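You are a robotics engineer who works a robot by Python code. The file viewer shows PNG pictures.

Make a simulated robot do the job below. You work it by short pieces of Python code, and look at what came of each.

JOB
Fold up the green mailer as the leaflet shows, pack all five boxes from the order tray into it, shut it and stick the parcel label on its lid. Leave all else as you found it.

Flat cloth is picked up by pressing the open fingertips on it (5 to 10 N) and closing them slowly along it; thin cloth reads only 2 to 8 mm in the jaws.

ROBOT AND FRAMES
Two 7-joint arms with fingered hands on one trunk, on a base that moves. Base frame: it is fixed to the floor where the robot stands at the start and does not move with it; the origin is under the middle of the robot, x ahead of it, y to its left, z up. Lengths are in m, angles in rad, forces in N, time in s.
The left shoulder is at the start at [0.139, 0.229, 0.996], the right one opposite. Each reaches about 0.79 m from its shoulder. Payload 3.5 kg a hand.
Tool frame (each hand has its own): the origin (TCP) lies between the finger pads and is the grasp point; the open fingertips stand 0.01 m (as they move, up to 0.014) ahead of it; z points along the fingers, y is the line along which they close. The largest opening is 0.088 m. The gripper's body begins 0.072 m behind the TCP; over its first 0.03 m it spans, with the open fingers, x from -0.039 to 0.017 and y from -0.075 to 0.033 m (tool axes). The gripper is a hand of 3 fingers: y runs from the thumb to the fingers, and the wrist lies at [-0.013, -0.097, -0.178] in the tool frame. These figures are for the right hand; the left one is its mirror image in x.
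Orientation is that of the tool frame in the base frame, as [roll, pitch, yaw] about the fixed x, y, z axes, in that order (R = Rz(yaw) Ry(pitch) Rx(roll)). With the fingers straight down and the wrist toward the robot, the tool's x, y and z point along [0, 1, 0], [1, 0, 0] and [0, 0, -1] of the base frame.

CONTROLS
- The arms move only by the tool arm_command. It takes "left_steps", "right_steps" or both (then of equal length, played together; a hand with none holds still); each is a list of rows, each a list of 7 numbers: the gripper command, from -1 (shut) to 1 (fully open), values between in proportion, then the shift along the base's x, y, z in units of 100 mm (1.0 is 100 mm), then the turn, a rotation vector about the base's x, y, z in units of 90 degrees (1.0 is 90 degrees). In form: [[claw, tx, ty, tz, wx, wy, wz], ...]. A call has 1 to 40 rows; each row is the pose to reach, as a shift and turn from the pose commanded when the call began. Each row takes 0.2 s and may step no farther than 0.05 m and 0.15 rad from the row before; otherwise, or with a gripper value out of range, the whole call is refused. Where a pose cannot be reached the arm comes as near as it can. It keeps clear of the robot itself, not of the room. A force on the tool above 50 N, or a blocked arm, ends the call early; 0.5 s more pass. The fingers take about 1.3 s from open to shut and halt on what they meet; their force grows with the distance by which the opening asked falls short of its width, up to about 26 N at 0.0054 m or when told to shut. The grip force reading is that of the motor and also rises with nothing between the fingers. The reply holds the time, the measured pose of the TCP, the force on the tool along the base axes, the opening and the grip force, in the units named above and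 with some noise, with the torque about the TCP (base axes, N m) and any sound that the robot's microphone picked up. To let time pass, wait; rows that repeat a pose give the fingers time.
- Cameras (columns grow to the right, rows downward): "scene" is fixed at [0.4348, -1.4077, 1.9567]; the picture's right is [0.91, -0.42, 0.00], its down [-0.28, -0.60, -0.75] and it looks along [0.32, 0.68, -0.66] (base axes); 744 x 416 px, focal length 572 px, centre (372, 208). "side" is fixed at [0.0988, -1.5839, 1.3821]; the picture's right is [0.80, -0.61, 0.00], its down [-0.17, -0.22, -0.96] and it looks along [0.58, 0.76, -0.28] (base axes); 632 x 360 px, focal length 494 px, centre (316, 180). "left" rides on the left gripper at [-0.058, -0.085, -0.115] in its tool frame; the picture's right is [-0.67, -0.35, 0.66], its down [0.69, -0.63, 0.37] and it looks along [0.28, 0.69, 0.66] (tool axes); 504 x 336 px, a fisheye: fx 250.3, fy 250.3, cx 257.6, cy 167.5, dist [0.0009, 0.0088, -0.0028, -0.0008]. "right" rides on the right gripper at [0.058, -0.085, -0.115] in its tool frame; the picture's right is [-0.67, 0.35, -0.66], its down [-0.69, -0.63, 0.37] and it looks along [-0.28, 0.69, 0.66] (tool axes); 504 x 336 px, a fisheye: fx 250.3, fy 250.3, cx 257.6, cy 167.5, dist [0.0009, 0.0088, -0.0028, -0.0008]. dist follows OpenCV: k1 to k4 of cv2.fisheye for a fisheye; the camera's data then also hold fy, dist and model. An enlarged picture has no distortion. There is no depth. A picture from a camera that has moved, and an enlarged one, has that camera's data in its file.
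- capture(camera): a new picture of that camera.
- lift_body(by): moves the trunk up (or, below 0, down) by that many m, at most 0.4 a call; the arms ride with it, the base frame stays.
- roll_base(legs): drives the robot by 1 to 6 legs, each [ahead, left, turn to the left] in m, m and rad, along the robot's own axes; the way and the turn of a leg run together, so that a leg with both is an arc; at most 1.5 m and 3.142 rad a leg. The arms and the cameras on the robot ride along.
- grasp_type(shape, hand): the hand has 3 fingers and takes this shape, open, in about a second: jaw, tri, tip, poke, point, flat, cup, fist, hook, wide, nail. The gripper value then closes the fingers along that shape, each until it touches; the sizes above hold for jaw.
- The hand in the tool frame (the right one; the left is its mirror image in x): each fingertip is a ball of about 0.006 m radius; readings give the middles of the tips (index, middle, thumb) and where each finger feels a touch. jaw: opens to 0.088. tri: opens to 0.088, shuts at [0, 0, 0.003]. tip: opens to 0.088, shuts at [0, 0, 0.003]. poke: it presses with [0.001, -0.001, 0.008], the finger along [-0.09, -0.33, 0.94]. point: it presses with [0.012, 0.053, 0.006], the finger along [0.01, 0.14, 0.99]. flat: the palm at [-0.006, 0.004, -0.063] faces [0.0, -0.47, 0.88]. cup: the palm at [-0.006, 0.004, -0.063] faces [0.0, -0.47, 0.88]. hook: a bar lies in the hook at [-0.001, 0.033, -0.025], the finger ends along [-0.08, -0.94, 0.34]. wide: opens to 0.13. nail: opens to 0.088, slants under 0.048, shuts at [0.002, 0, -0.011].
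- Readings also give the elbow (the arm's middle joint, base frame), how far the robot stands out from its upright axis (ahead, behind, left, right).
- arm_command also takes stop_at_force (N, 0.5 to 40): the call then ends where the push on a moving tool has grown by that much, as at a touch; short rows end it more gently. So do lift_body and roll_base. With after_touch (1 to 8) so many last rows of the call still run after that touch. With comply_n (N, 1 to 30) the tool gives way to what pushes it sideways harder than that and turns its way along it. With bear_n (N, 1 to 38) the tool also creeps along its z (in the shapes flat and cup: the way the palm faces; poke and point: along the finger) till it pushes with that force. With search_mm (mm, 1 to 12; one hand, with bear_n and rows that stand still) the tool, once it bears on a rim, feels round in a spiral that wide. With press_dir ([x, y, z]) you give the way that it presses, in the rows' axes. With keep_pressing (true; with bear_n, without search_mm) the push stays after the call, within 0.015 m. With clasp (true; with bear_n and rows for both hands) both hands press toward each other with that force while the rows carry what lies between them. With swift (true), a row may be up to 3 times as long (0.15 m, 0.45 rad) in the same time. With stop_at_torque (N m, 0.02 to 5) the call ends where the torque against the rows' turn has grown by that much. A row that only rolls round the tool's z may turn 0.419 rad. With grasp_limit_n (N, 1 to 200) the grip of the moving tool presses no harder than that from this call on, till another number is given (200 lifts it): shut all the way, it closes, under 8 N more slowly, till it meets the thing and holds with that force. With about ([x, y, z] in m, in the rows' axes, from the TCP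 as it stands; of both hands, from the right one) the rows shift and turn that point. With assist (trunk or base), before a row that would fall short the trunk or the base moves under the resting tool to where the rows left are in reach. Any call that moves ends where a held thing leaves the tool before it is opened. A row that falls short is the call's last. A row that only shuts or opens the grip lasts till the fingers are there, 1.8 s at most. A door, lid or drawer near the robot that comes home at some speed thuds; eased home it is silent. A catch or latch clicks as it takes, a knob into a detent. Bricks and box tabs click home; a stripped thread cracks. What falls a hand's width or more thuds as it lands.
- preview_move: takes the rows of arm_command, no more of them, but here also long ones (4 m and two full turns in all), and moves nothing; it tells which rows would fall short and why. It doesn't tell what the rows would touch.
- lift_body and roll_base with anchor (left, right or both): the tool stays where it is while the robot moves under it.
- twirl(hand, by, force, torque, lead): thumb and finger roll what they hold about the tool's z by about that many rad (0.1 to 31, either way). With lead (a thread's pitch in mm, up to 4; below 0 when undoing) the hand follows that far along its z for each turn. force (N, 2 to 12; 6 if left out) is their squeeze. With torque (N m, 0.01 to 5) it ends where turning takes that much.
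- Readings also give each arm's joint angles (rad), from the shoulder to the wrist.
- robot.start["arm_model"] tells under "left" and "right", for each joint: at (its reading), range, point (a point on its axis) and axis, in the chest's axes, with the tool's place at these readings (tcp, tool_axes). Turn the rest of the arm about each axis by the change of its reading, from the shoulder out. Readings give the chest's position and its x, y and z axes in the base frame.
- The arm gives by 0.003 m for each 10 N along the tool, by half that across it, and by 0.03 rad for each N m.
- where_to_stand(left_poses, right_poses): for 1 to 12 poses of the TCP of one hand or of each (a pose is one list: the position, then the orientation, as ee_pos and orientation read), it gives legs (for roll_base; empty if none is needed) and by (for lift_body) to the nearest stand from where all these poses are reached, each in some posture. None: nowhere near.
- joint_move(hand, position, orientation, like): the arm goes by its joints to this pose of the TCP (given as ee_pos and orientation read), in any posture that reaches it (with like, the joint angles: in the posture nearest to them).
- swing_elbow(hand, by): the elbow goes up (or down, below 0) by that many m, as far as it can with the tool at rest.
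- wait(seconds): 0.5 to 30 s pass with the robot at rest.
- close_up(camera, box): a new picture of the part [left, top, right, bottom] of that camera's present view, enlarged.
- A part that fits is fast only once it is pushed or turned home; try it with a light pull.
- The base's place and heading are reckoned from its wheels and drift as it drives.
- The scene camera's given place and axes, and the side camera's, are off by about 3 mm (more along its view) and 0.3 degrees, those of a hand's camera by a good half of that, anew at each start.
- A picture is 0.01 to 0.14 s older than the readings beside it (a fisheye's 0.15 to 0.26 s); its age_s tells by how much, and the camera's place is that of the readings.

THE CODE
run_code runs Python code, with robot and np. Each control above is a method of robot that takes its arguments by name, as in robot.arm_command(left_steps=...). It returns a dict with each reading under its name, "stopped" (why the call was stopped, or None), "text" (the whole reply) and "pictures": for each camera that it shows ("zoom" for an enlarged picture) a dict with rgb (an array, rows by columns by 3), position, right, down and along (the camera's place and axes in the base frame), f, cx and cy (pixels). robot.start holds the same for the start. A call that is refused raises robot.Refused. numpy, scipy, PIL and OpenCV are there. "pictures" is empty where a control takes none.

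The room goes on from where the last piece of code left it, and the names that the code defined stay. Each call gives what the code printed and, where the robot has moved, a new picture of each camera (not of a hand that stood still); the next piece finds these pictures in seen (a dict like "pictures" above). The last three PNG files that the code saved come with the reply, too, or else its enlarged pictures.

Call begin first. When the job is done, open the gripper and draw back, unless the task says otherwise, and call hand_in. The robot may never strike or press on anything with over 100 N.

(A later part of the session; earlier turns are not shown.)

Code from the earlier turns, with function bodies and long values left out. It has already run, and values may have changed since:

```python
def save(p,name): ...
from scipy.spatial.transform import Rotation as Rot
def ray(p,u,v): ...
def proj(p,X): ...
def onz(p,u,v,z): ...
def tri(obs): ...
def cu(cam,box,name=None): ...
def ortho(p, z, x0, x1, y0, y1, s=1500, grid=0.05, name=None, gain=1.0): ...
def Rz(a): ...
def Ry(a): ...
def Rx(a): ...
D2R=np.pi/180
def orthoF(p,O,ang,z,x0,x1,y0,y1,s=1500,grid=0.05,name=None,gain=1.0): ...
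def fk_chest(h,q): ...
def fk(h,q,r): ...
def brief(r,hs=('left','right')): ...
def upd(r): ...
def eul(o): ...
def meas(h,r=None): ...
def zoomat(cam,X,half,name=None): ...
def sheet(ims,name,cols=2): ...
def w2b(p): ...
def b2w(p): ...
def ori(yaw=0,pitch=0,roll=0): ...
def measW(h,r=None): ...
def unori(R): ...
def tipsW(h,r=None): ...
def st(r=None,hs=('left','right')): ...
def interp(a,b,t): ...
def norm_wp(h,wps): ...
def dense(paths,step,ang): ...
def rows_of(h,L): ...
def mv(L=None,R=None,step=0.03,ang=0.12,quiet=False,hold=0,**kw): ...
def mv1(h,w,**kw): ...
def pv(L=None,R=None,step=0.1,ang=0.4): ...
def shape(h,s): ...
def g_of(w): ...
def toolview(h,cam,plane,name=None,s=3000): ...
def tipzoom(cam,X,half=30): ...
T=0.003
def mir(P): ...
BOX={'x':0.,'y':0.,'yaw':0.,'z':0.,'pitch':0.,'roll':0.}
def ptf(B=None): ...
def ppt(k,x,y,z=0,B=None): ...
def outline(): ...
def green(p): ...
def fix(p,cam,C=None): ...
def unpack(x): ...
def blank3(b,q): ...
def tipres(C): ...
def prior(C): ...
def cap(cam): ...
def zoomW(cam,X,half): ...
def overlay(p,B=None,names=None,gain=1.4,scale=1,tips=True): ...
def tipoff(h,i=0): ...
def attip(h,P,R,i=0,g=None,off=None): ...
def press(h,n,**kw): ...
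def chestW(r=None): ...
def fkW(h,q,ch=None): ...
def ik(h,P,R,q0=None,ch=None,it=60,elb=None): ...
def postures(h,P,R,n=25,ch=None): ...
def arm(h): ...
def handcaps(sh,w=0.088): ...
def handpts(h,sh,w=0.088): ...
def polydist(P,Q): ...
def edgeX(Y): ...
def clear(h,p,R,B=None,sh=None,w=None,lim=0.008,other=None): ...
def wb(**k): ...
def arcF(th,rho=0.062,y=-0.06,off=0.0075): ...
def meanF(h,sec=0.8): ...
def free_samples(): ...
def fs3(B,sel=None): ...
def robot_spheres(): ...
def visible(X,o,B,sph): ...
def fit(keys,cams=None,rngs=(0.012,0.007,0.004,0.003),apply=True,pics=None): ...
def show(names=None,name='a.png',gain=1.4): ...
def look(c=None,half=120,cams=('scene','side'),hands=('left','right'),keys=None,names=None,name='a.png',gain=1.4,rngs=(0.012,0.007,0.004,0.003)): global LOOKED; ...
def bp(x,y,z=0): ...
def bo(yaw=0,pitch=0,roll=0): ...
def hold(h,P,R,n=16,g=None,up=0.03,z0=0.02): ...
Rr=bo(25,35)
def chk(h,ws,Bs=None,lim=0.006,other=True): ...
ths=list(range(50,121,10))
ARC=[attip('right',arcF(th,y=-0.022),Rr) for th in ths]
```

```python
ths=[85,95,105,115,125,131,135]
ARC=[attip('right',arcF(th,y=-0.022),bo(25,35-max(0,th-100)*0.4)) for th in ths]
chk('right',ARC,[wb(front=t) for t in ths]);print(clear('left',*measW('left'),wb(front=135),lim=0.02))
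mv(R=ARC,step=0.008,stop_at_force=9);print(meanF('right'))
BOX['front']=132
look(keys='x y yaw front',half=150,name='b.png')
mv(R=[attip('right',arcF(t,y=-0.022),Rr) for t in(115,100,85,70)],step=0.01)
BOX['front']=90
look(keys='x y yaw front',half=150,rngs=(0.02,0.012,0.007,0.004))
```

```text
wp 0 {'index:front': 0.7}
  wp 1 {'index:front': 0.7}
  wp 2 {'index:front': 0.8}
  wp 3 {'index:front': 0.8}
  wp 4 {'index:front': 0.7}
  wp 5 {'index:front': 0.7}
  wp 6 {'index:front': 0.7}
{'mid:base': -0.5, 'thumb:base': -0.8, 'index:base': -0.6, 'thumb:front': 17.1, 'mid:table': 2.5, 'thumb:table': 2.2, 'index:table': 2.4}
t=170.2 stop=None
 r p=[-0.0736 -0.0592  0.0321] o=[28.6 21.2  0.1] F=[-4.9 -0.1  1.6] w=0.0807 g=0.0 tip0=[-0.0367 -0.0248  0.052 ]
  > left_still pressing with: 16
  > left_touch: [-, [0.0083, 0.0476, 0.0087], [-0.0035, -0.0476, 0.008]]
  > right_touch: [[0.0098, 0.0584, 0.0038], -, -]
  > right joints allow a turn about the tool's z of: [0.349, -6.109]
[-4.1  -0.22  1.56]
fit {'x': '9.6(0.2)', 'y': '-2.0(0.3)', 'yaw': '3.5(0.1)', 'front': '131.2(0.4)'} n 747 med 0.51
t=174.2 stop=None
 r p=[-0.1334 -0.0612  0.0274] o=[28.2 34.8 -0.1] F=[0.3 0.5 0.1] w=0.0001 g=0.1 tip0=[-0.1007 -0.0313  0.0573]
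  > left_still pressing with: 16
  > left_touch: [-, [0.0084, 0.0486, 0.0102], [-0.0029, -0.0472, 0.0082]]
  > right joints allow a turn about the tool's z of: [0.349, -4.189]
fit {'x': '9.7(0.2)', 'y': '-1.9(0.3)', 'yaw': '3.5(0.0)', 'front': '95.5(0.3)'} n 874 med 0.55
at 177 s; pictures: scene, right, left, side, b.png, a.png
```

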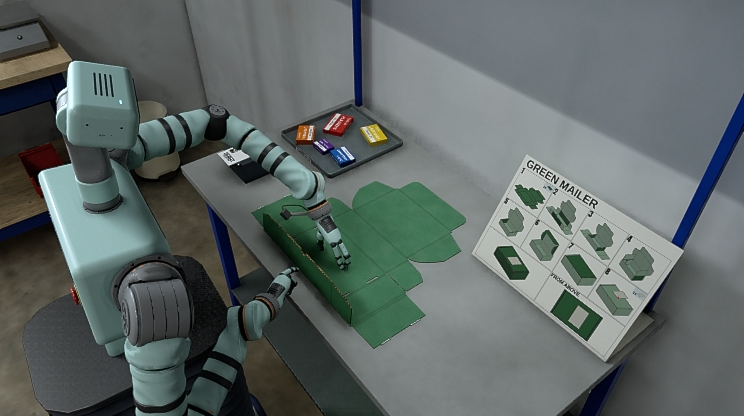

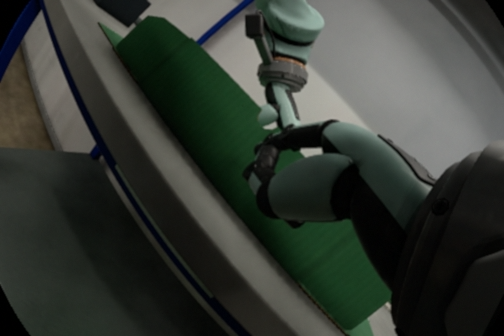

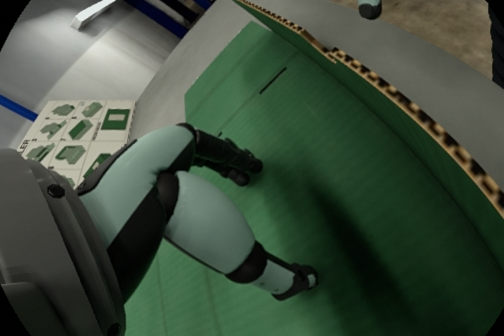

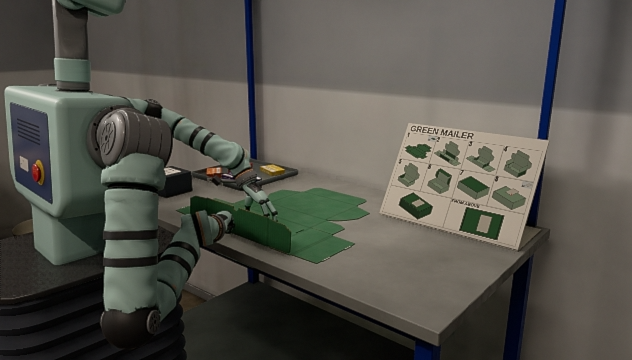

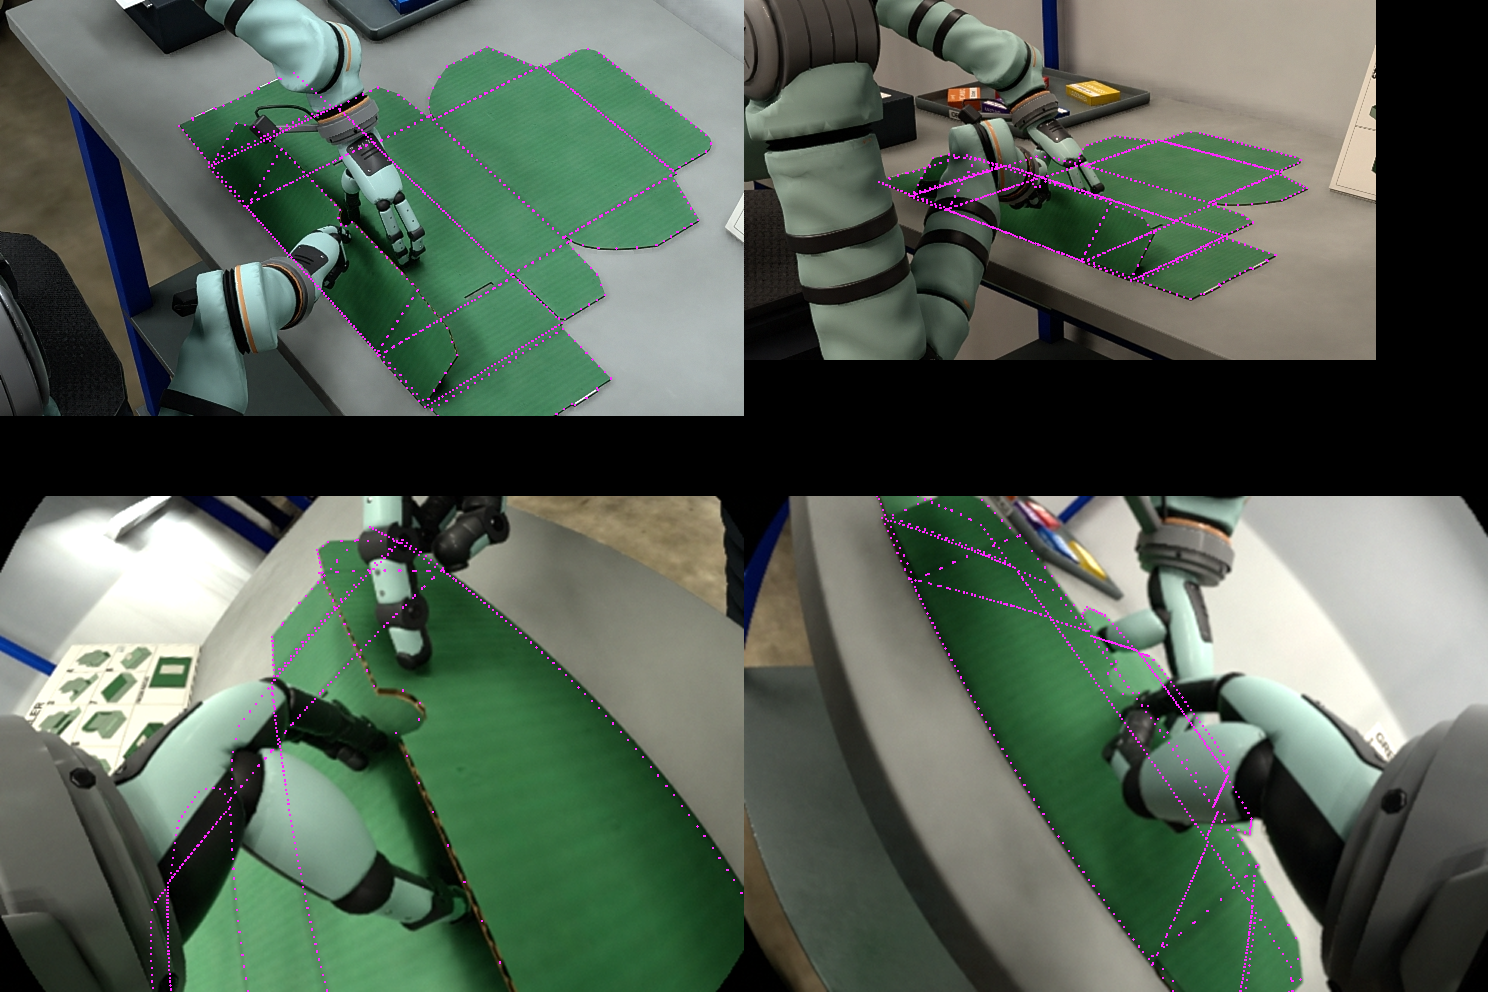

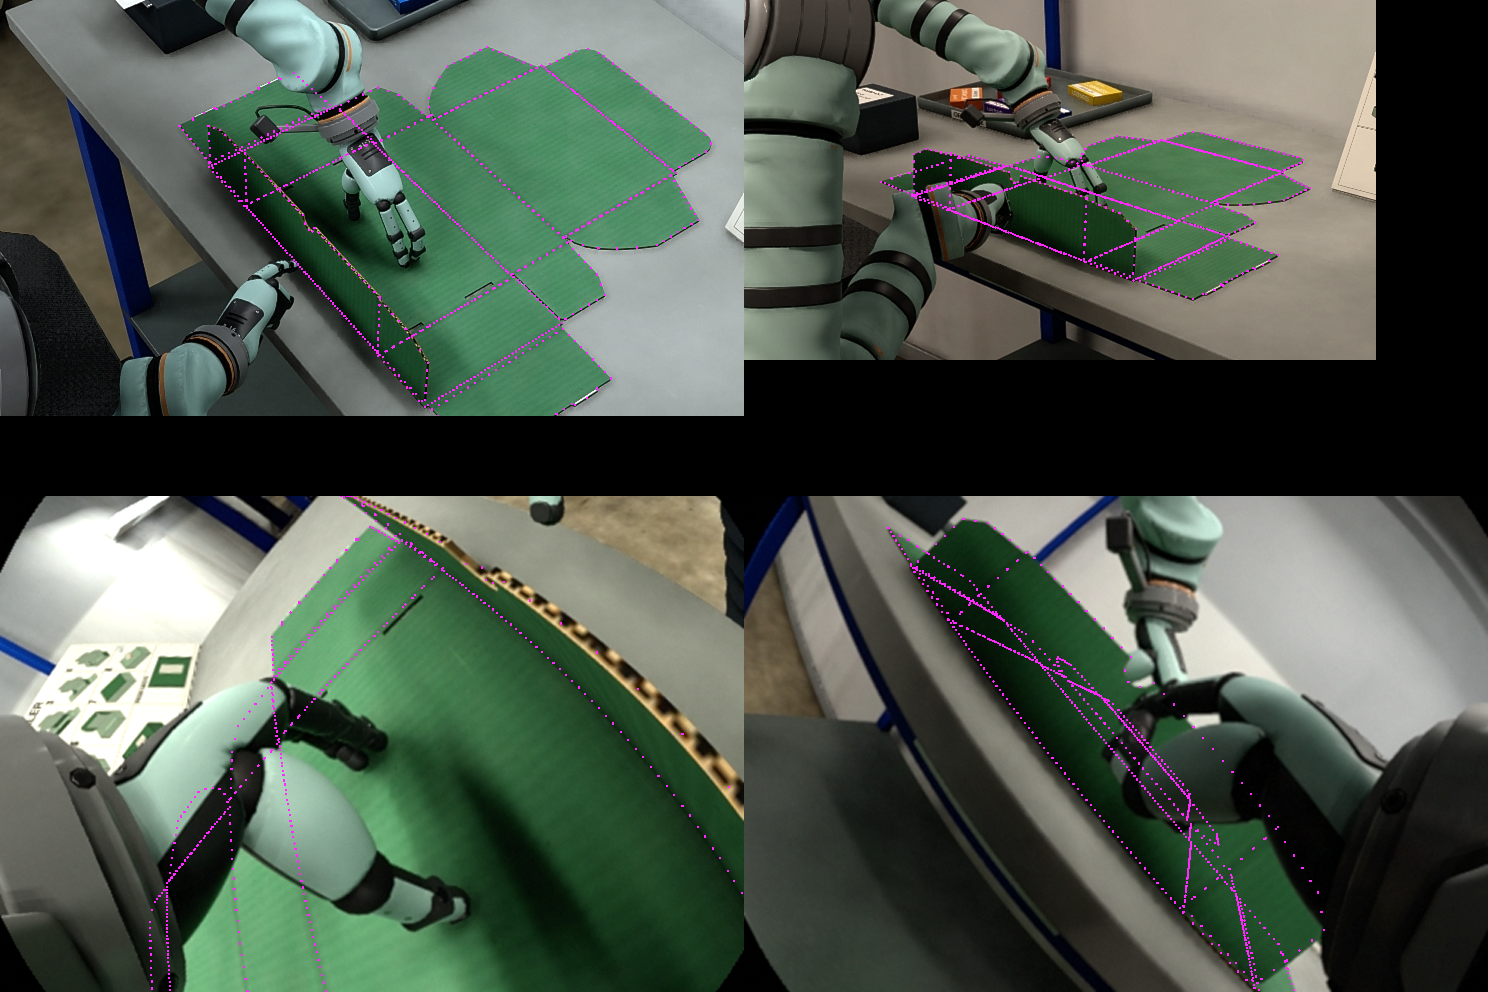

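```python
def chest_at(dz,dx=0,dy=0):
    c,C=chestW();return c+np.array([-0.42*dz+dx,dy,1.09*dz]),Ry(-83*dz*D2R)@C
B0=wb(x=-0.02,y=0,yaw=-15)
def bpB(B,x,y,z=0): return Rz(B['yaw']*D2R)@np.array([x,y,z])+[B['x'],B['y'],0]
FT=np.array([0.0,0.085,-0.018])
def flatpose(B,th,yaw=95,pitch=21,rho=0.07,ytip=-0.075,roll=0):
    Bt={**B,'back':th};R=ori(yaw+B['yaw'],pitch,0)
    f=R@np.array([0,0.75,0.66]);R=Rot.from_rotvec(f/np.linalg.norm(f)*roll*D2R).as_matrix()@R
    N,P,r=handpts('right','flat');Rp,tp=ptf(Bt)['back'];L=(P-FT)@R.T@Rp
    m=L[:,1]+ytip>-0.1265;j=np.argmax(np.where(m,L[:,2]+r,-9))
    off=np.array([0.0837+rho-L[j,0],ytip,-T/2-r[j]-L[j,2]])
    return (Rp@off+tp-R@FT,R,None),N[j],L[j,1]+ytip
for dz in[0,-0.08]:
    ch=chest_at(dz)
    for th in[25,45,70,90,110,130]:
        w,n,yc=flatpose(B0,th);o=postures('right',w[0],w[1],8,ch)
        print(dz,th,n,round(yc,3),clear('right',w[0],w[1],{**B0,'back':th},sh='flat',lim=0.004),(round(o[0][0],2),o[0][1],o[0][2]) if o else None)
```

```text
0 25 thumb -0.12 {'thumb:back': -0.0, 'thumb:lid': 3.1, 'index:lid': 2.9, 'thumb:ebR': -1.9, 'mid:lfR': 2.6, 'palm:lfR': -10.3, 'index:lfR': -4.3} None
0 45 thumb -0.12 {'thumb:back': -0.0, 'thumb:lid': 3.1, 'thumb:ebR': 0.4, 'palm:lfR': 2.3} (np.float64(0.57), array([ 1.1451,  0.6598, -1.3939,  0.6003, -0.7284,  1.2876,  0.9507]), array([-0.163 , -0.3463,  0.2464]))
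0 70 thumb -0.12 {'thumb:back': -0.0, 'thumb:lid': 3.1, 'thumb:ebR': 1.0} (np.float64(0.46), array([ 0.8681,  0.6792, -0.6774,  0.9406,  2.4049, -1.3535, -1.0987]), array([-0.2051, -0.3771,  0.1999]))
0 90 thumb -0.12 {'thumb:back': 0.0, 'thumb:lid': 3.1, 'thumb:ebR': 1.2} (np.float64(0.48), array([ 0.8066,  0.7578, -0.7045,  1.138 ,  2.3813, -1.261 , -1.0424]), array([-0.2233, -0.4004,  0.1986]))
0 110 thumb -0.12 {'thumb:back': -0.0, 'thumb:lid': 3.1, 'thumb:ebR': 1.2} (np.float64(0.52), array([ 0.7443,  0.8097, -0.7146,  1.2876,  2.3422, -1.1823, -1.0096]), array([-0.2406, -0.4164,  0.1951]))
0 130 thumb -0.12 {'thumb:back': 0.0, 'thumb:lid': 3.1, 'thumb:ebR': 1.1} (np.float64(0.54), array([ 0.6978,  0.8492, -0.7509,  1.3877,  2.3212, -1.0964, -1.0197]), array([-0.2542, -0.4277,  0.193 ]))
-0.08 25 thumb -0.12 {'thumb:back': -0.0, 'thumb:lid': 3.1, 'index:lid': 2.9, 'thumb:ebR': -1.9, 'mid:lfR': 2.6, 'palm:lfR': -10.3, 'index:lfR': -4.3} (np.float64(0.49), array([ 0.9643,  0.7721, -0.5642,  1.079 ,  2.3721, -1.4198, -0.9346]), array([-0.175 , -0.3948,  0.1201]))
-0.08 45 thumb -0.12 {'thumb:back': -0.0, 'thumb:lid': 3.1, 'thumb:ebR': 0.4, 'palm:lfR': 2.3} (np.float64(0.5), array([ 0.9444,  0.8267, -0.5583,  1.2048,  2.3656, -1.3941, -0.8576]), array([-0.183 , -0.4092,  0.1255]))
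-0.08 70 thumb -0.12 {'thumb:back': -0.0, 'thumb:lid': 3.1, 'thumb:ebR': 1.0} (np.float64(0.51), array([ 0.9026,  0.9057, -0.5631,  1.383 ,  2.3544, -1.3269, -0.7801]), array([-0.198 , -0.4296,  0.1318]))
-0.08 90 thumb -0.12 {'thumb:back': 0.0, 'thumb:lid': 3.1, 'thumb:ebR': 1.2} (np.float64(0.52), array([ 0.867 ,  0.9757, -0.5885,  1.5211,  2.3464, -1.2423, -0.7499]), array([-0.2117, -0.446 ,  0.1385]))
-0.08 110 thumb -0.12 {'thumb:back': -0.0, 'thumb:lid': 3.1, 'thumb:ebR': 1.2} (np.float64(0.55), array([ 0.8157,  1.0239, -0.5951,  1.6423,  2.3151, -1.1667, -0.7286]), array([-0.2264, -0.4583,  0.14  ]))
-0.08 130 thumb -0.12 {'thumb:back': 0.0, 'thumb:lid': 3.1, 'thumb:ebR': 1.1} (np.float64(0.56), array([ 0.7839,  1.0793, -0.649 ,  1.7361,  2.2994, -1.0586, -0.756 ]), array([-0.2383, -0.4695,  0.1459]))
at 177 s; pictures: none, as the robot has not moved
```

```python
W=[attip('right',[-0.13,-0.12,0.10],ori(35,30)),attip('right',[-0.06,-0.28,0.13],ori(60,21)),attip('right',[0.0,-0.36,0.10],ori(75,21))]
chk('right',W,lim=0.01);r=pv(R=W,step=0.04,ang=0.15)
if 'every row' in r['text']:
    mv(R=W);shape('right','flat');arm('right')
    mv(L=[(bp(0.005,0.0,0.05),None),(bp(-0.02,0.0,0.11),bo(-50),g_of(0.045)),(ppt('front',-0.19,0),bo(0))]);arm('left')
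    r=upd(robot.lift_body(by=-0.06,anchor='both'));st();arm('left');arm('right')
    look(keys='x y yaw front',half=150)
```

```text
11 rows: right hand would fall short: row 3 (row 3: joint 4 at its end (1 is at the shoulder); short by 0.031 m and 0.035 rad; another posture of the arm reaches the last pose; with assist the robot looks for a place from which the rows are in reach)
right fingertips at the last pose, as now bent (base frame): [[0.815, -0.791, 0.95], [0.826, -0.864, 0.974], [0.808, -0.824, 0.962]]
at 179 s; pictures: scene, side
```

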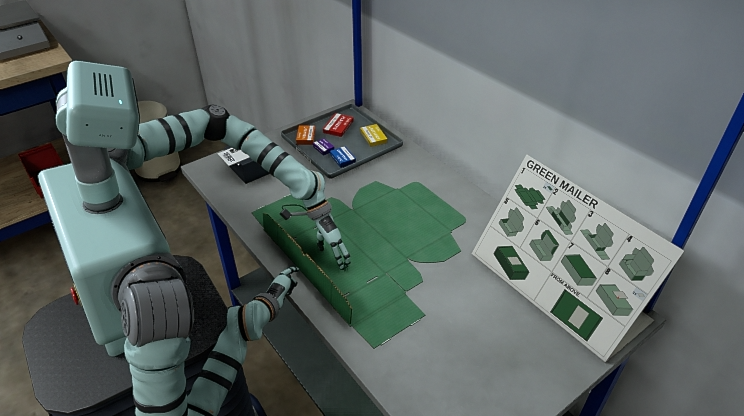

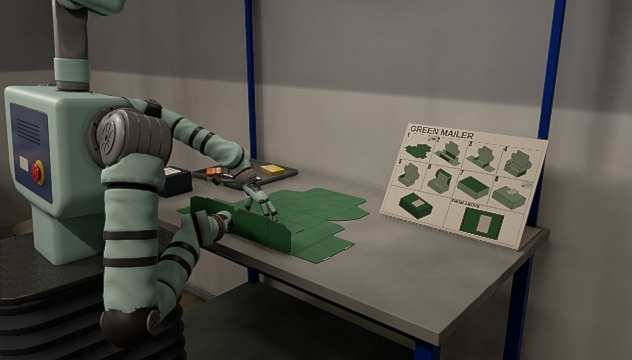

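```python
W=[attip('right',[-0.115,-0.12,0.05],ori(40,35)),attip('right',[-0.10,-0.26,0.06],ori(60,28)),attip('right',[0.0,-0.36,0.08],ori(75,21))]
chk('right',W,lim=0.01);r=pv(R=W,step=0.04,ang=0.15)
if 'every row' in r['text']:
    mv(R=W);shape('right','flat');arm('right')
    mv(L=[(bp(0.005,0.0,0.05),None),(bp(-0.02,0.0,0.11),bo(-50),g_of(0.045)),(ppt('front',-0.19,0),bo(0))]);arm('left')
    r=upd(robot.lift_body(by=-0.06,anchor='both'));st();arm('left');arm('right')
    look(keys='x y yaw front',half=150)
```

```text
11 rows: every row is in reach
right fingertips at the last pose, as now bent (base frame): [[0.815, -0.791, 0.93], [0.826, -0.864, 0.954], [0.808, -0.824, 0.942]]
t=183.0 stop=None
 r p=[-0.0002 -0.411   0.0584] o=[74.9 21.   0.3] F=[ 0.1 -0.   0.1] w=0.0001 g=0.0 tip0=[ 0.002  -0.361   0.0773]
  > left_still pressing with: 16
  > left_touch: [-, [0.0083, 0.0482, 0.0099], [-0.003, -0.0462, 0.0083]]
  > right joints allow a turn about the tool's z of: [1.222, -6.283]
right q [ 0.948  1.346 -1.335  1.073 -0.661  1.445  0.792] elbow [-0.2792 -0.5019  0.3196] trunk [-0.275, 0.179]
t=188.3 stop=None
 l p=[-0.0629 -0.0078  0.0983] o=[ 3.7 -1.  -0.5] F=[0.4 0.4 0.5] w=0.0442 g=0.0 tip0=[-0.035  -0.0116  0.094 ]
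  > left joints allow a turn about the tool's z of: [1.222, -0.349]
left q [ 1.791  0.525 -1.747  2.056  1.44  -1.656  2.651] elbow [-0.1079  0.2543  0.4141] trunk [-0.275, 0.179]
t=189.9 stop=None
 l p=[-0.0614 -0.0076  0.0989] o=[ 3.6 -1.  -0.5] F=[ 0.2  0.6 -0.6] w=0.0442 g=0.0 tip0=[-0.0335 -0.0114  0.0946]
 r p=[ 0.0004 -0.4104  0.059 ] o=[74.8 21.1  0.3] F=[ 0.3 -0.1  0.6] w=0.0000 g=0.0 tip0=[ 0.0088 -0.3421  0.107 ]
left q [ 2.021  0.614 -1.67   2.168  1.651 -1.709  2.672] elbow [-0.1016  0.2554  0.4025] trunk [-0.215, 0.239]
right q [ 1.051  1.567 -1.304  1.312 -0.637  1.412  0.902] elbow [-0.2934 -0.5172  0.3024] trunk [-0.215, 0.239]
fit {'x': '9.7(0.2)', 'y': '-3.2(0.3)', 'yaw': '3.5(0.0)', 'front': '94.9(0.3)'} n 902 med 0.51
at 190 s; pictures: scene, right, left, side, a.png
```

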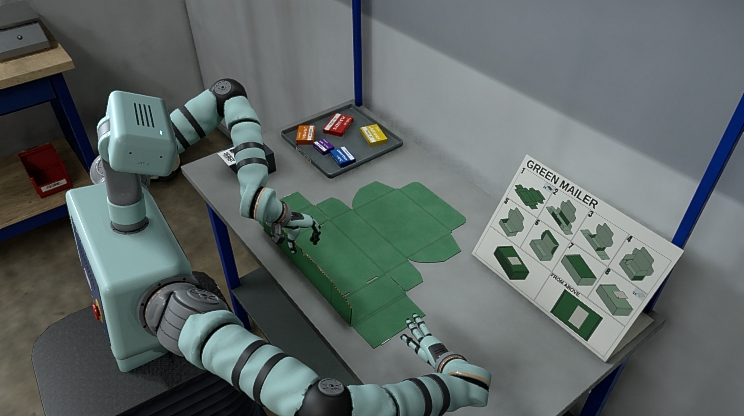

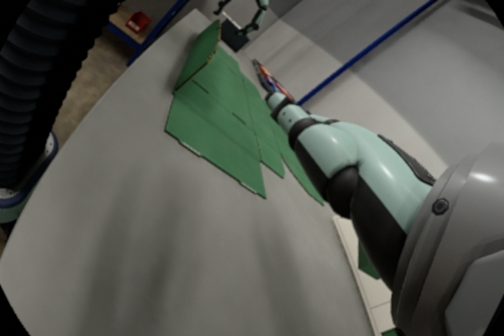

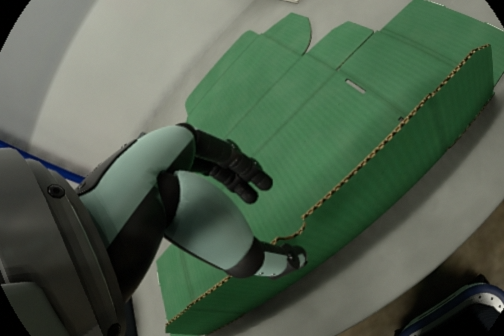

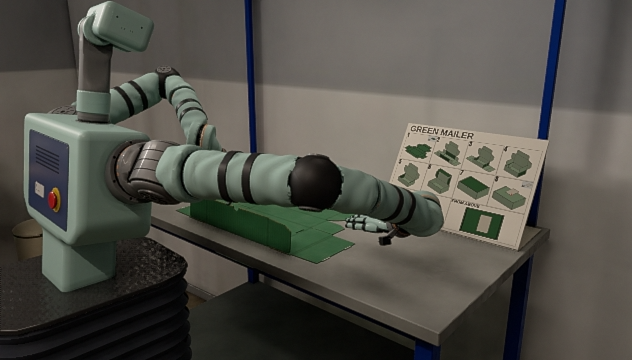

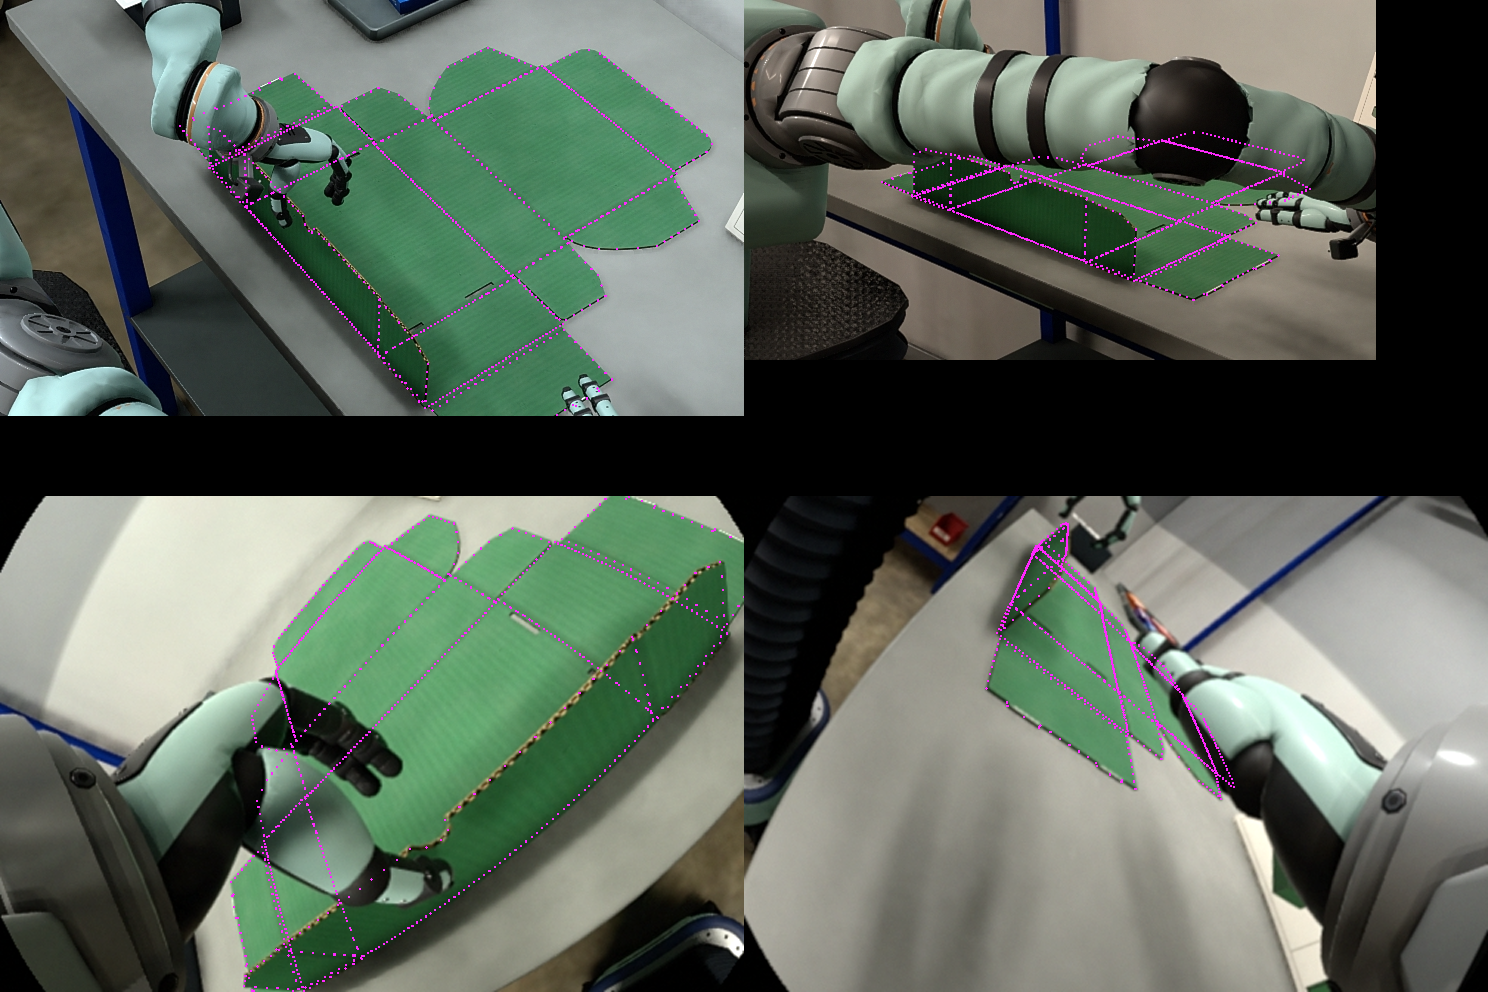

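```python
Pg=ppt('front',-0.0837-0.05,0)
mv(L=[(ppt('front',-0.17,0),bo(0,-4)),(Pg,bo(0,-4))],step=0.012,stop_at_force=4)
mv(L=[(None,None,-1)],grasp_limit_n=20,hold=2)
def carry(h,B1,B0=None,key='base',n=4):
    B0=B0 or BOX;p,R=measW(h);Ra,ta=ptf(B0)[key];out=[]
    for t in np.linspace(0,1,n+1)[1:]:
        Bt={k:B0[k]+(B1[k]-B0[k])*t for k in B0};Rb,tb=ptf(Bt)[key];out.append((Rb@Ra.T@(p-ta)+tb,Rb@Ra.T@R))
    return out
mv(L=[(measW('left')[0]+[0,0,0.004],None)],quiet=True)
B1=wb(x=-0.02,y=0.0,yaw=-15)
W=carry('left',B1);pv(L=W,step=0.04,ang=0.15)
mv(L=W,step=0.008,ang=0.03)
BOX.update(B1);look(keys='x y yaw front',half=150,rngs=(0.025,0.015,0.007,0.004))
```

```text
t=192.4 stop=None
 l p=[-0.0718 -0.0073  0.0498] o=[ 3.6 -4.   0.3] F=[ 1.1  0.5 -0.3] w=0.0442 g=0.1 tip0=[-0.0441 -0.0111  0.0439]
  > left joints allow a turn about the tool's z of: [1.396, -0.349]
t=195.1 stop=None
 l p=[-0.0715 -0.0072  0.0497] o=[ 3.7 -4.   0.3] F=[0.2 0.4 0. ] w=0.0001 g=19.8 tip0=[-0.0695 -0.0119  0.0463]
  > left_mean force: [0.08, 0.09, 0.08]
  > left_touch: [[-0.0049, -0.001, 0.0044], [0.0081, -0.0013, 0.0024], [0.0003, -0.0042, 0.0014]]
  > right_mean force: [0.12, -0.06, -0.19]
  > left joints allow a turn about the tool's z of: [1.396, -0.349]
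4 rows: every row is in reach
left fingertips at the last pose, as now bent (base frame): [[0.662, -0.433, 0.903], [0.665, -0.421, 0.904], [0.653, -0.427, 0.905]]
t=198.3 stop=None
 l p=[-0.0981  0.0205  0.0549] o=[-14.8  -4.3   0.1] F=[ 0.7 -0.4 -0.7] w=0.0001 g=19.2 tip0=[-0.0966  0.0146  0.0505]
  > left_touch: [[-0.0059, -0.0004, 0.0043], [0.0081, -0.0022, 0.0014], [-0.0015, -0.0036, 0.0013]]
  > left joints allow a turn about the tool's z of: [1.047, -0.524]
fit {'x': '-19.0(0.2)', 'y': '16.1(0.3)', 'yaw': '-4.0(0.1)', 'front': '92.9(0.3)'} n 849 med 0.61
at 198 s; pictures: scene, left, side, a.png
```

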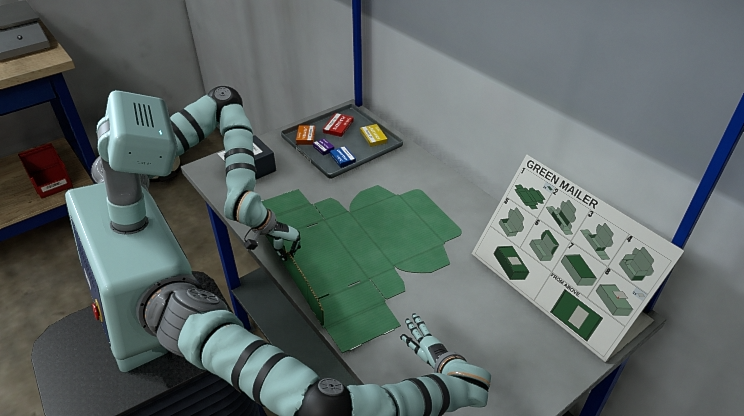

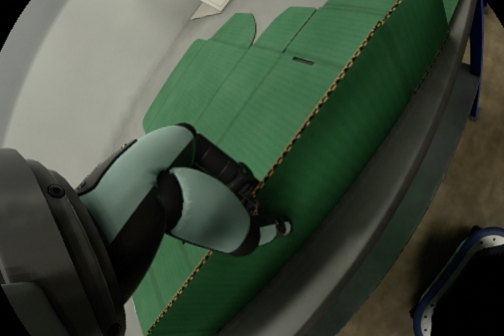

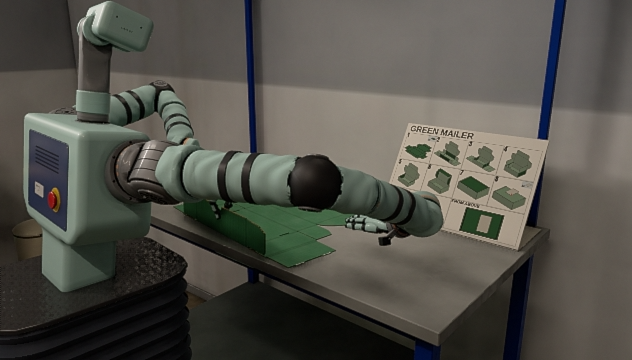

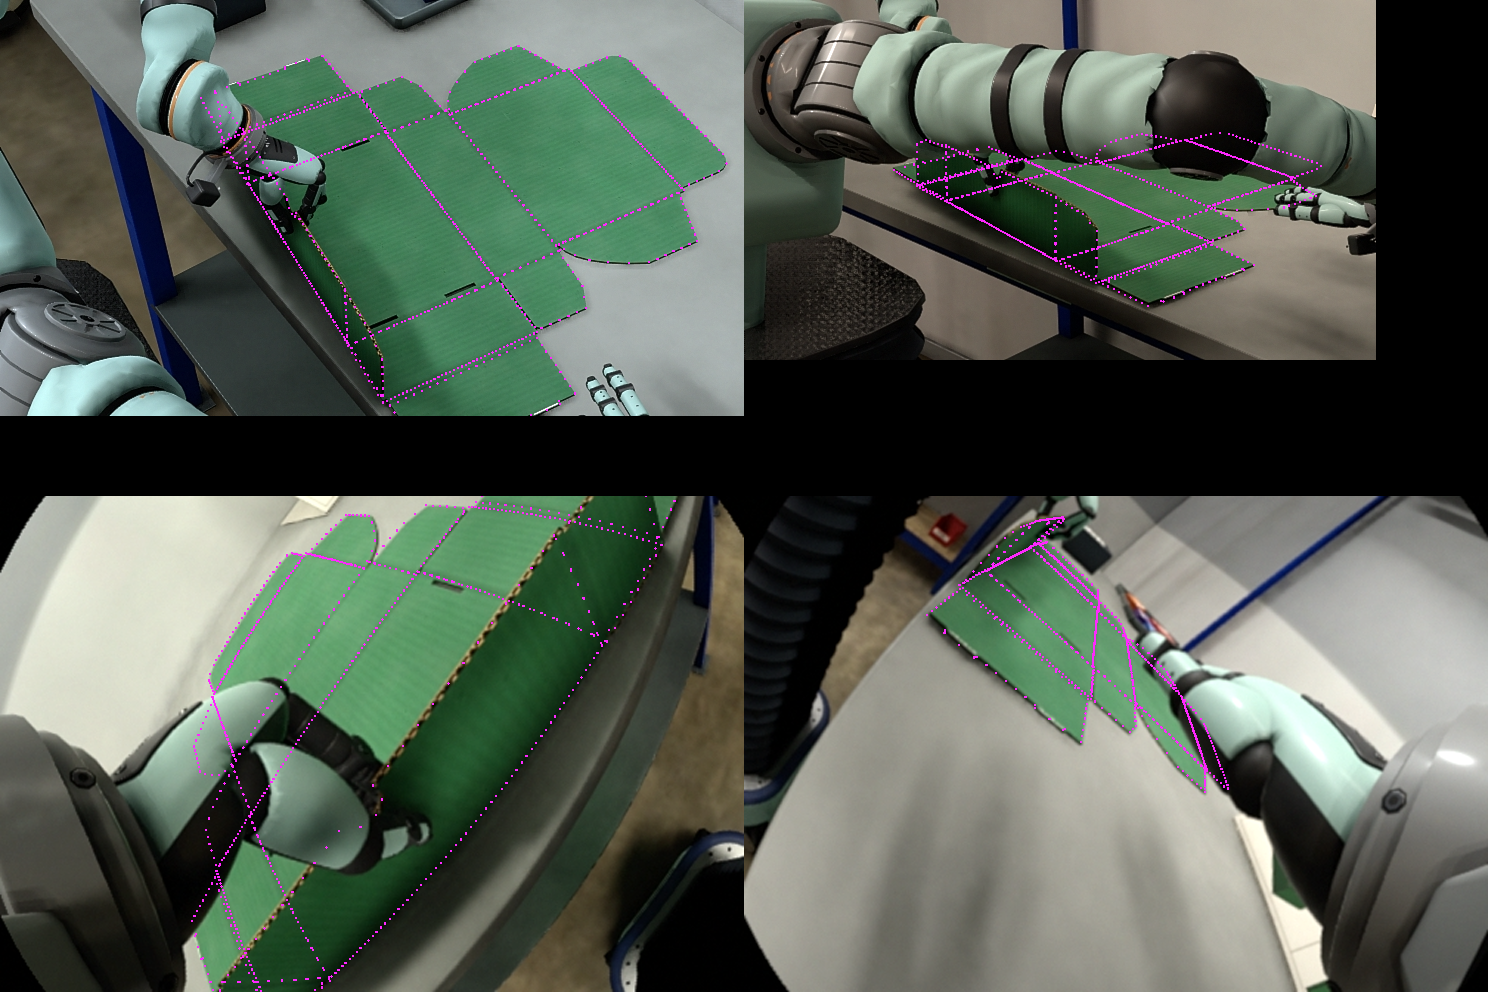

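```python
p,R=measW('left')
mv(L=[(p+[0,0.008,0.003],ori(-27,-4))],step=0.008,ang=0.03)
mv(L=[(None,ori(-17,-4))],ang=0.03)
BOX.update(yaw=-14,x=-0.021,y=0.008);look(keys='x y yaw front',half=150,rngs=(0.025,0.015,0.007,0.004))
```

```text
t=200.4 stop=None
 l p=[-0.0988  0.0298  0.0576] o=[-27.2  -4.1   0.2] F=[ 0.8 -0.5 -0.3] w=0.0001 g=20.1 tip0=[-0.0986  0.0238  0.0532]
  > left_touch: [[-0.0055, 0.0013, 0.0047], [0.0069, -0.0041, 0.0024], [-0.0011, -0.0042, 0.0024]]
  > left joints allow a turn about the tool's z of: [0.873, -0.698]
t=201.8 stop=None
 l p=[-0.0981  0.0288  0.0581] o=[-17.2  -3.9   0.2] F=[-0.5  0.9  0.3] w=0.0001 g=20.0 tip0=[-0.0969  0.0229  0.0537]
  > left_touch: [[-0.0065, -0.0001, 0.0045], [0.0077, -0.0016, 0.0013], [0.0, -0.0036, 0.0026]]
  > left joints allow a turn about the tool's z of: [1.047, -0.524]
fit {'x': '-20.9(0.2)', 'y': '17.7(0.4)', 'yaw': '-9.1(0.1)', 'front': '95.8(0.4)'} n 783 med 0.94
at 202 s; pictures: scene, left, side, a.png
```

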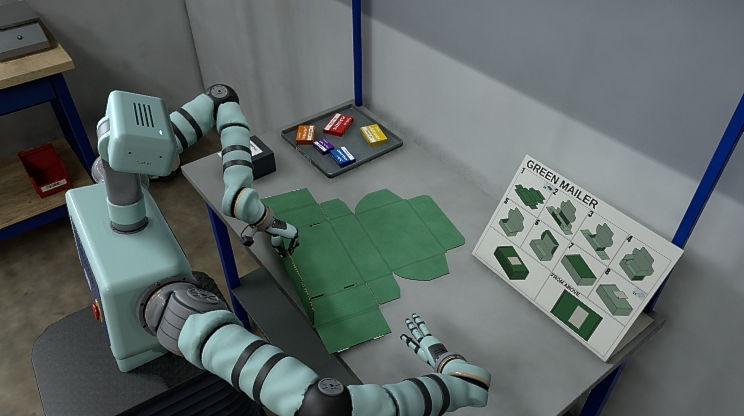

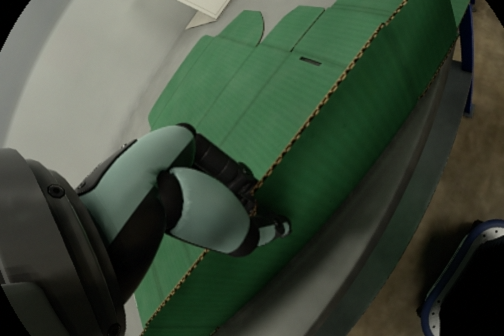

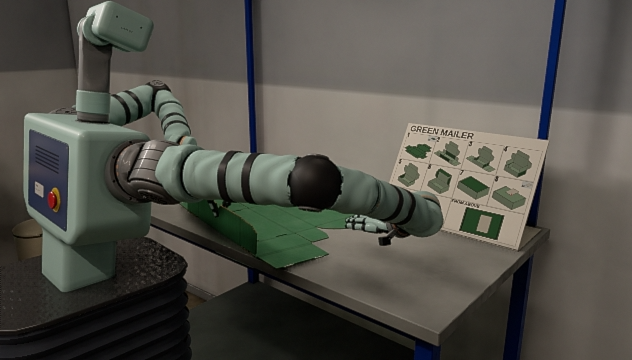

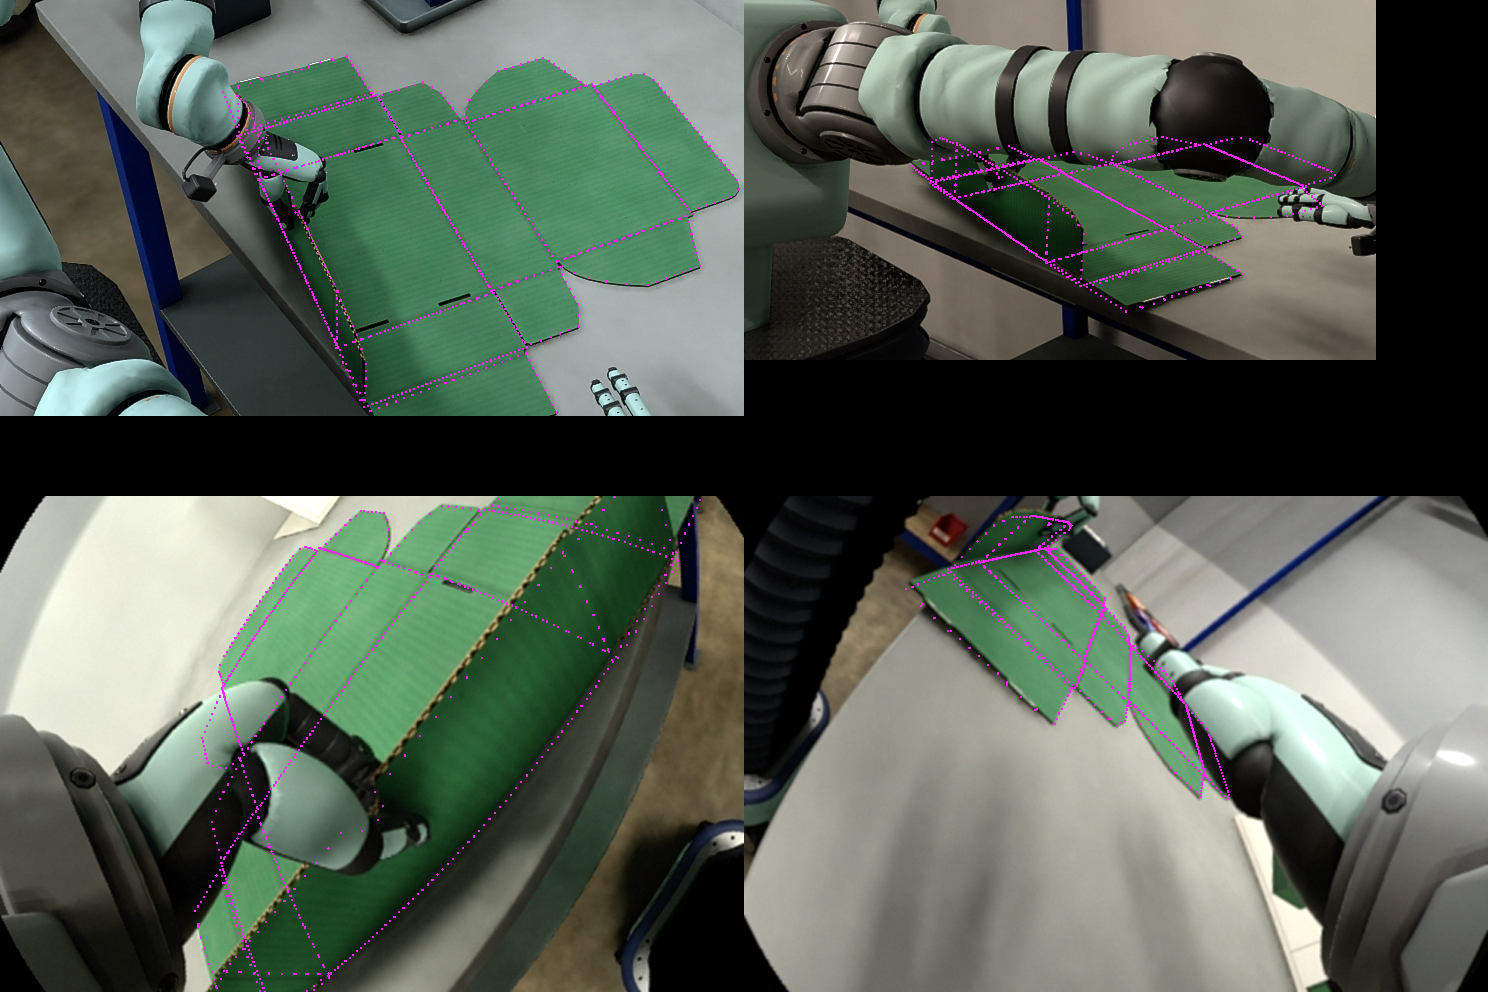

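```python
p,R=measW('left')
W=[(p+[0.008,0.005,0.05],ori(-14,-9)),(p+[0.026,0.015,0.105],ori(-14,-18))]
pv(L=W,step=0.04,ang=0.15);mv(L=W,step=0.012,ang=0.04)
BOX.update(yaw=-11,x=-0.008,y=0.026,z=0.088,pitch=18,back=6,lid=5,tuck=2,sL=-2,sR=-2)
look(keys='x y z yaw pitch roll front back lid',half=150,rngs=(0.025,0.015,0.007,0.004))
```

```text
4 rows: every row is in reach
left fingertips at the last pose, as now bent (base frame): [[0.685, -0.407, 1.009], [0.685, -0.394, 1.012], [0.676, -0.402, 1.014]]
t=205.0 stop=None
 l p=[-0.0733  0.0445  0.1637] o=[-13.8 -17.9  -0.4] F=[ 0.2 -0.7 -1.1] w=0.0001 g=20.2 tip0=[-0.0737  0.0384  0.159 ]
  > left_touch: [[-0.0066, -0.0008, 0.0038], [0.0079, -0.001, 0.0021], [0.0006, -0.0038, 0.0031]]
  > left joints allow a turn about the tool's z of: [1.92, -1.396]
fit {'x': '-13.7(0.3)', 'y': '30.0(0.6)', 'z': '96.3(0.4)', 'yaw': '-12.0(0.1)', 'pitch': '16.0(0.2)', 'roll': '-0.1(0.1)', 'front': '92.5(0.6)', 'back': '-0.5(0.7)', 'lid': '3.8(0.6)'} n 604 med 0.54
at 205 s; pictures: scene, left, side, a.png
```

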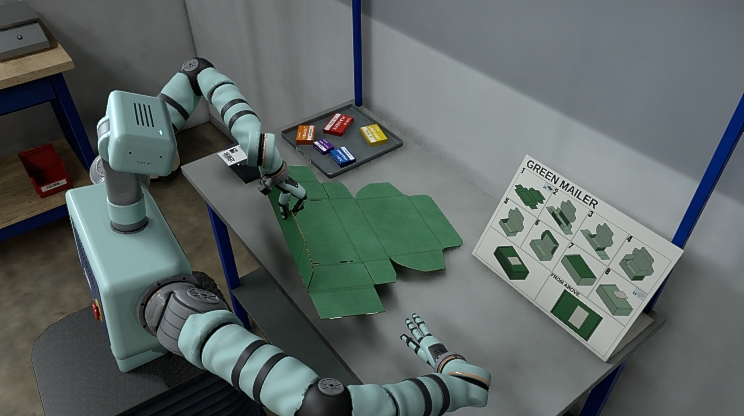

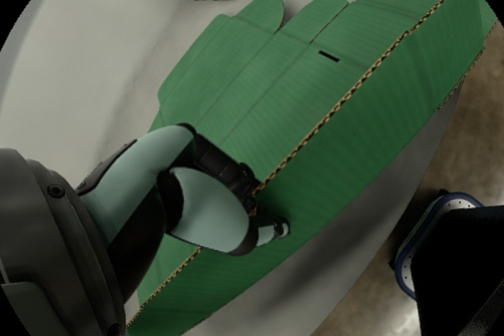

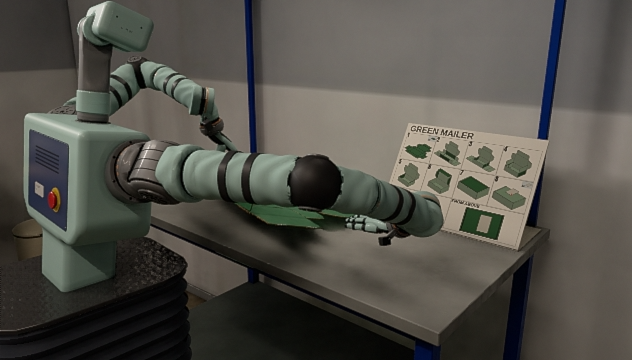

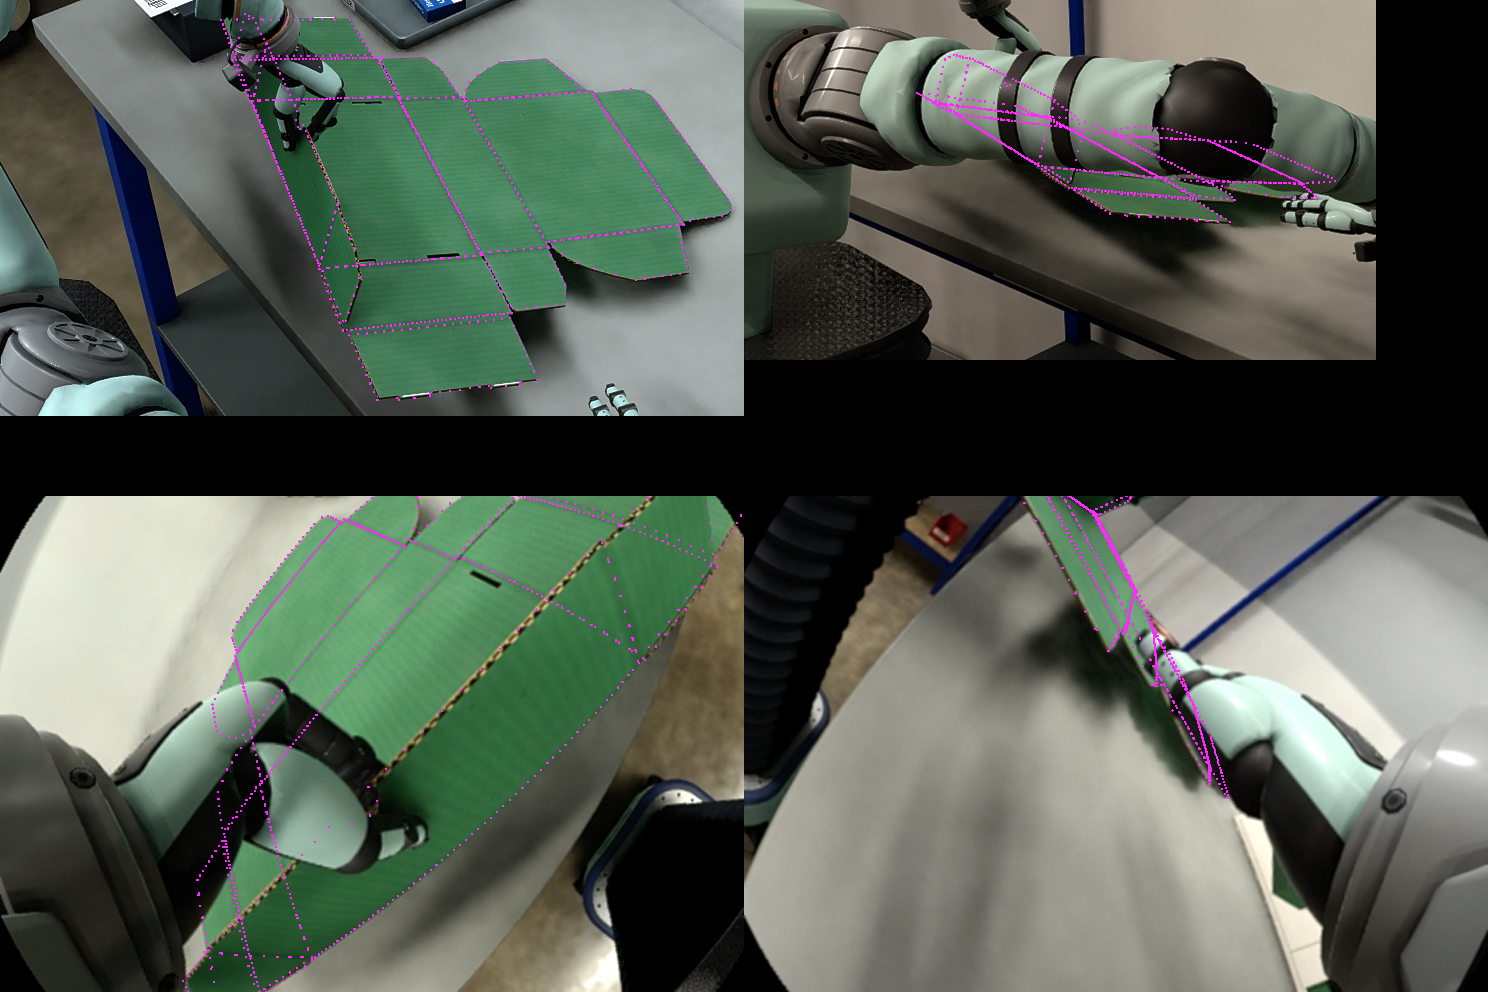

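```python
Rf=ori(79,22)
def fw(P,R=None): 
    R=Rf if R is None else R;return (np.array(P,float)-R@FT,R,None)
Pt=ppt('back',0.160,-0.085);Pt[2]=0.011;print(Pt)
u=Rz(79*D2R)@[1,0,0]
W=[fw(Pt-u*0.20+[0,0,0.02]),fw(Pt-u*0.15),fw(Pt-u*0.1),fw(Pt-u*0.05),fw(Pt)]
chk('right',W,lim=0.012);pv(R=W,step=0.04,ang=0.15)
```

```text
[ 0.119  -0.0851  0.011 ]
  wp 1 {'mid:table': 4.3, 'thumb:table': 6.3, 'index:table': 5.7}
  wp 2 {'mid:table': 4.3, 'thumb:table': 6.3, 'index:table': 5.7}
  wp 3 {'mid:table': 4.3, 'thumb:table': 6.3, 'index:table': 5.7}
  wp 4 {'palm:ebR': 4.4, 'mid:lfR': 5.4, 'palm:lfR': 0.8, 'mid:table': 4.3, 'thumb:table': 6.3, 'index:table': 5.7}
11 rows: every row is in reach
right fingertips at the last pose, as now bent (base frame): [[0.881, -0.505, 0.863], [0.9, -0.497, 0.863], [0.854, -0.543, 0.869]]
at 205 s; pictures: scene, side
```

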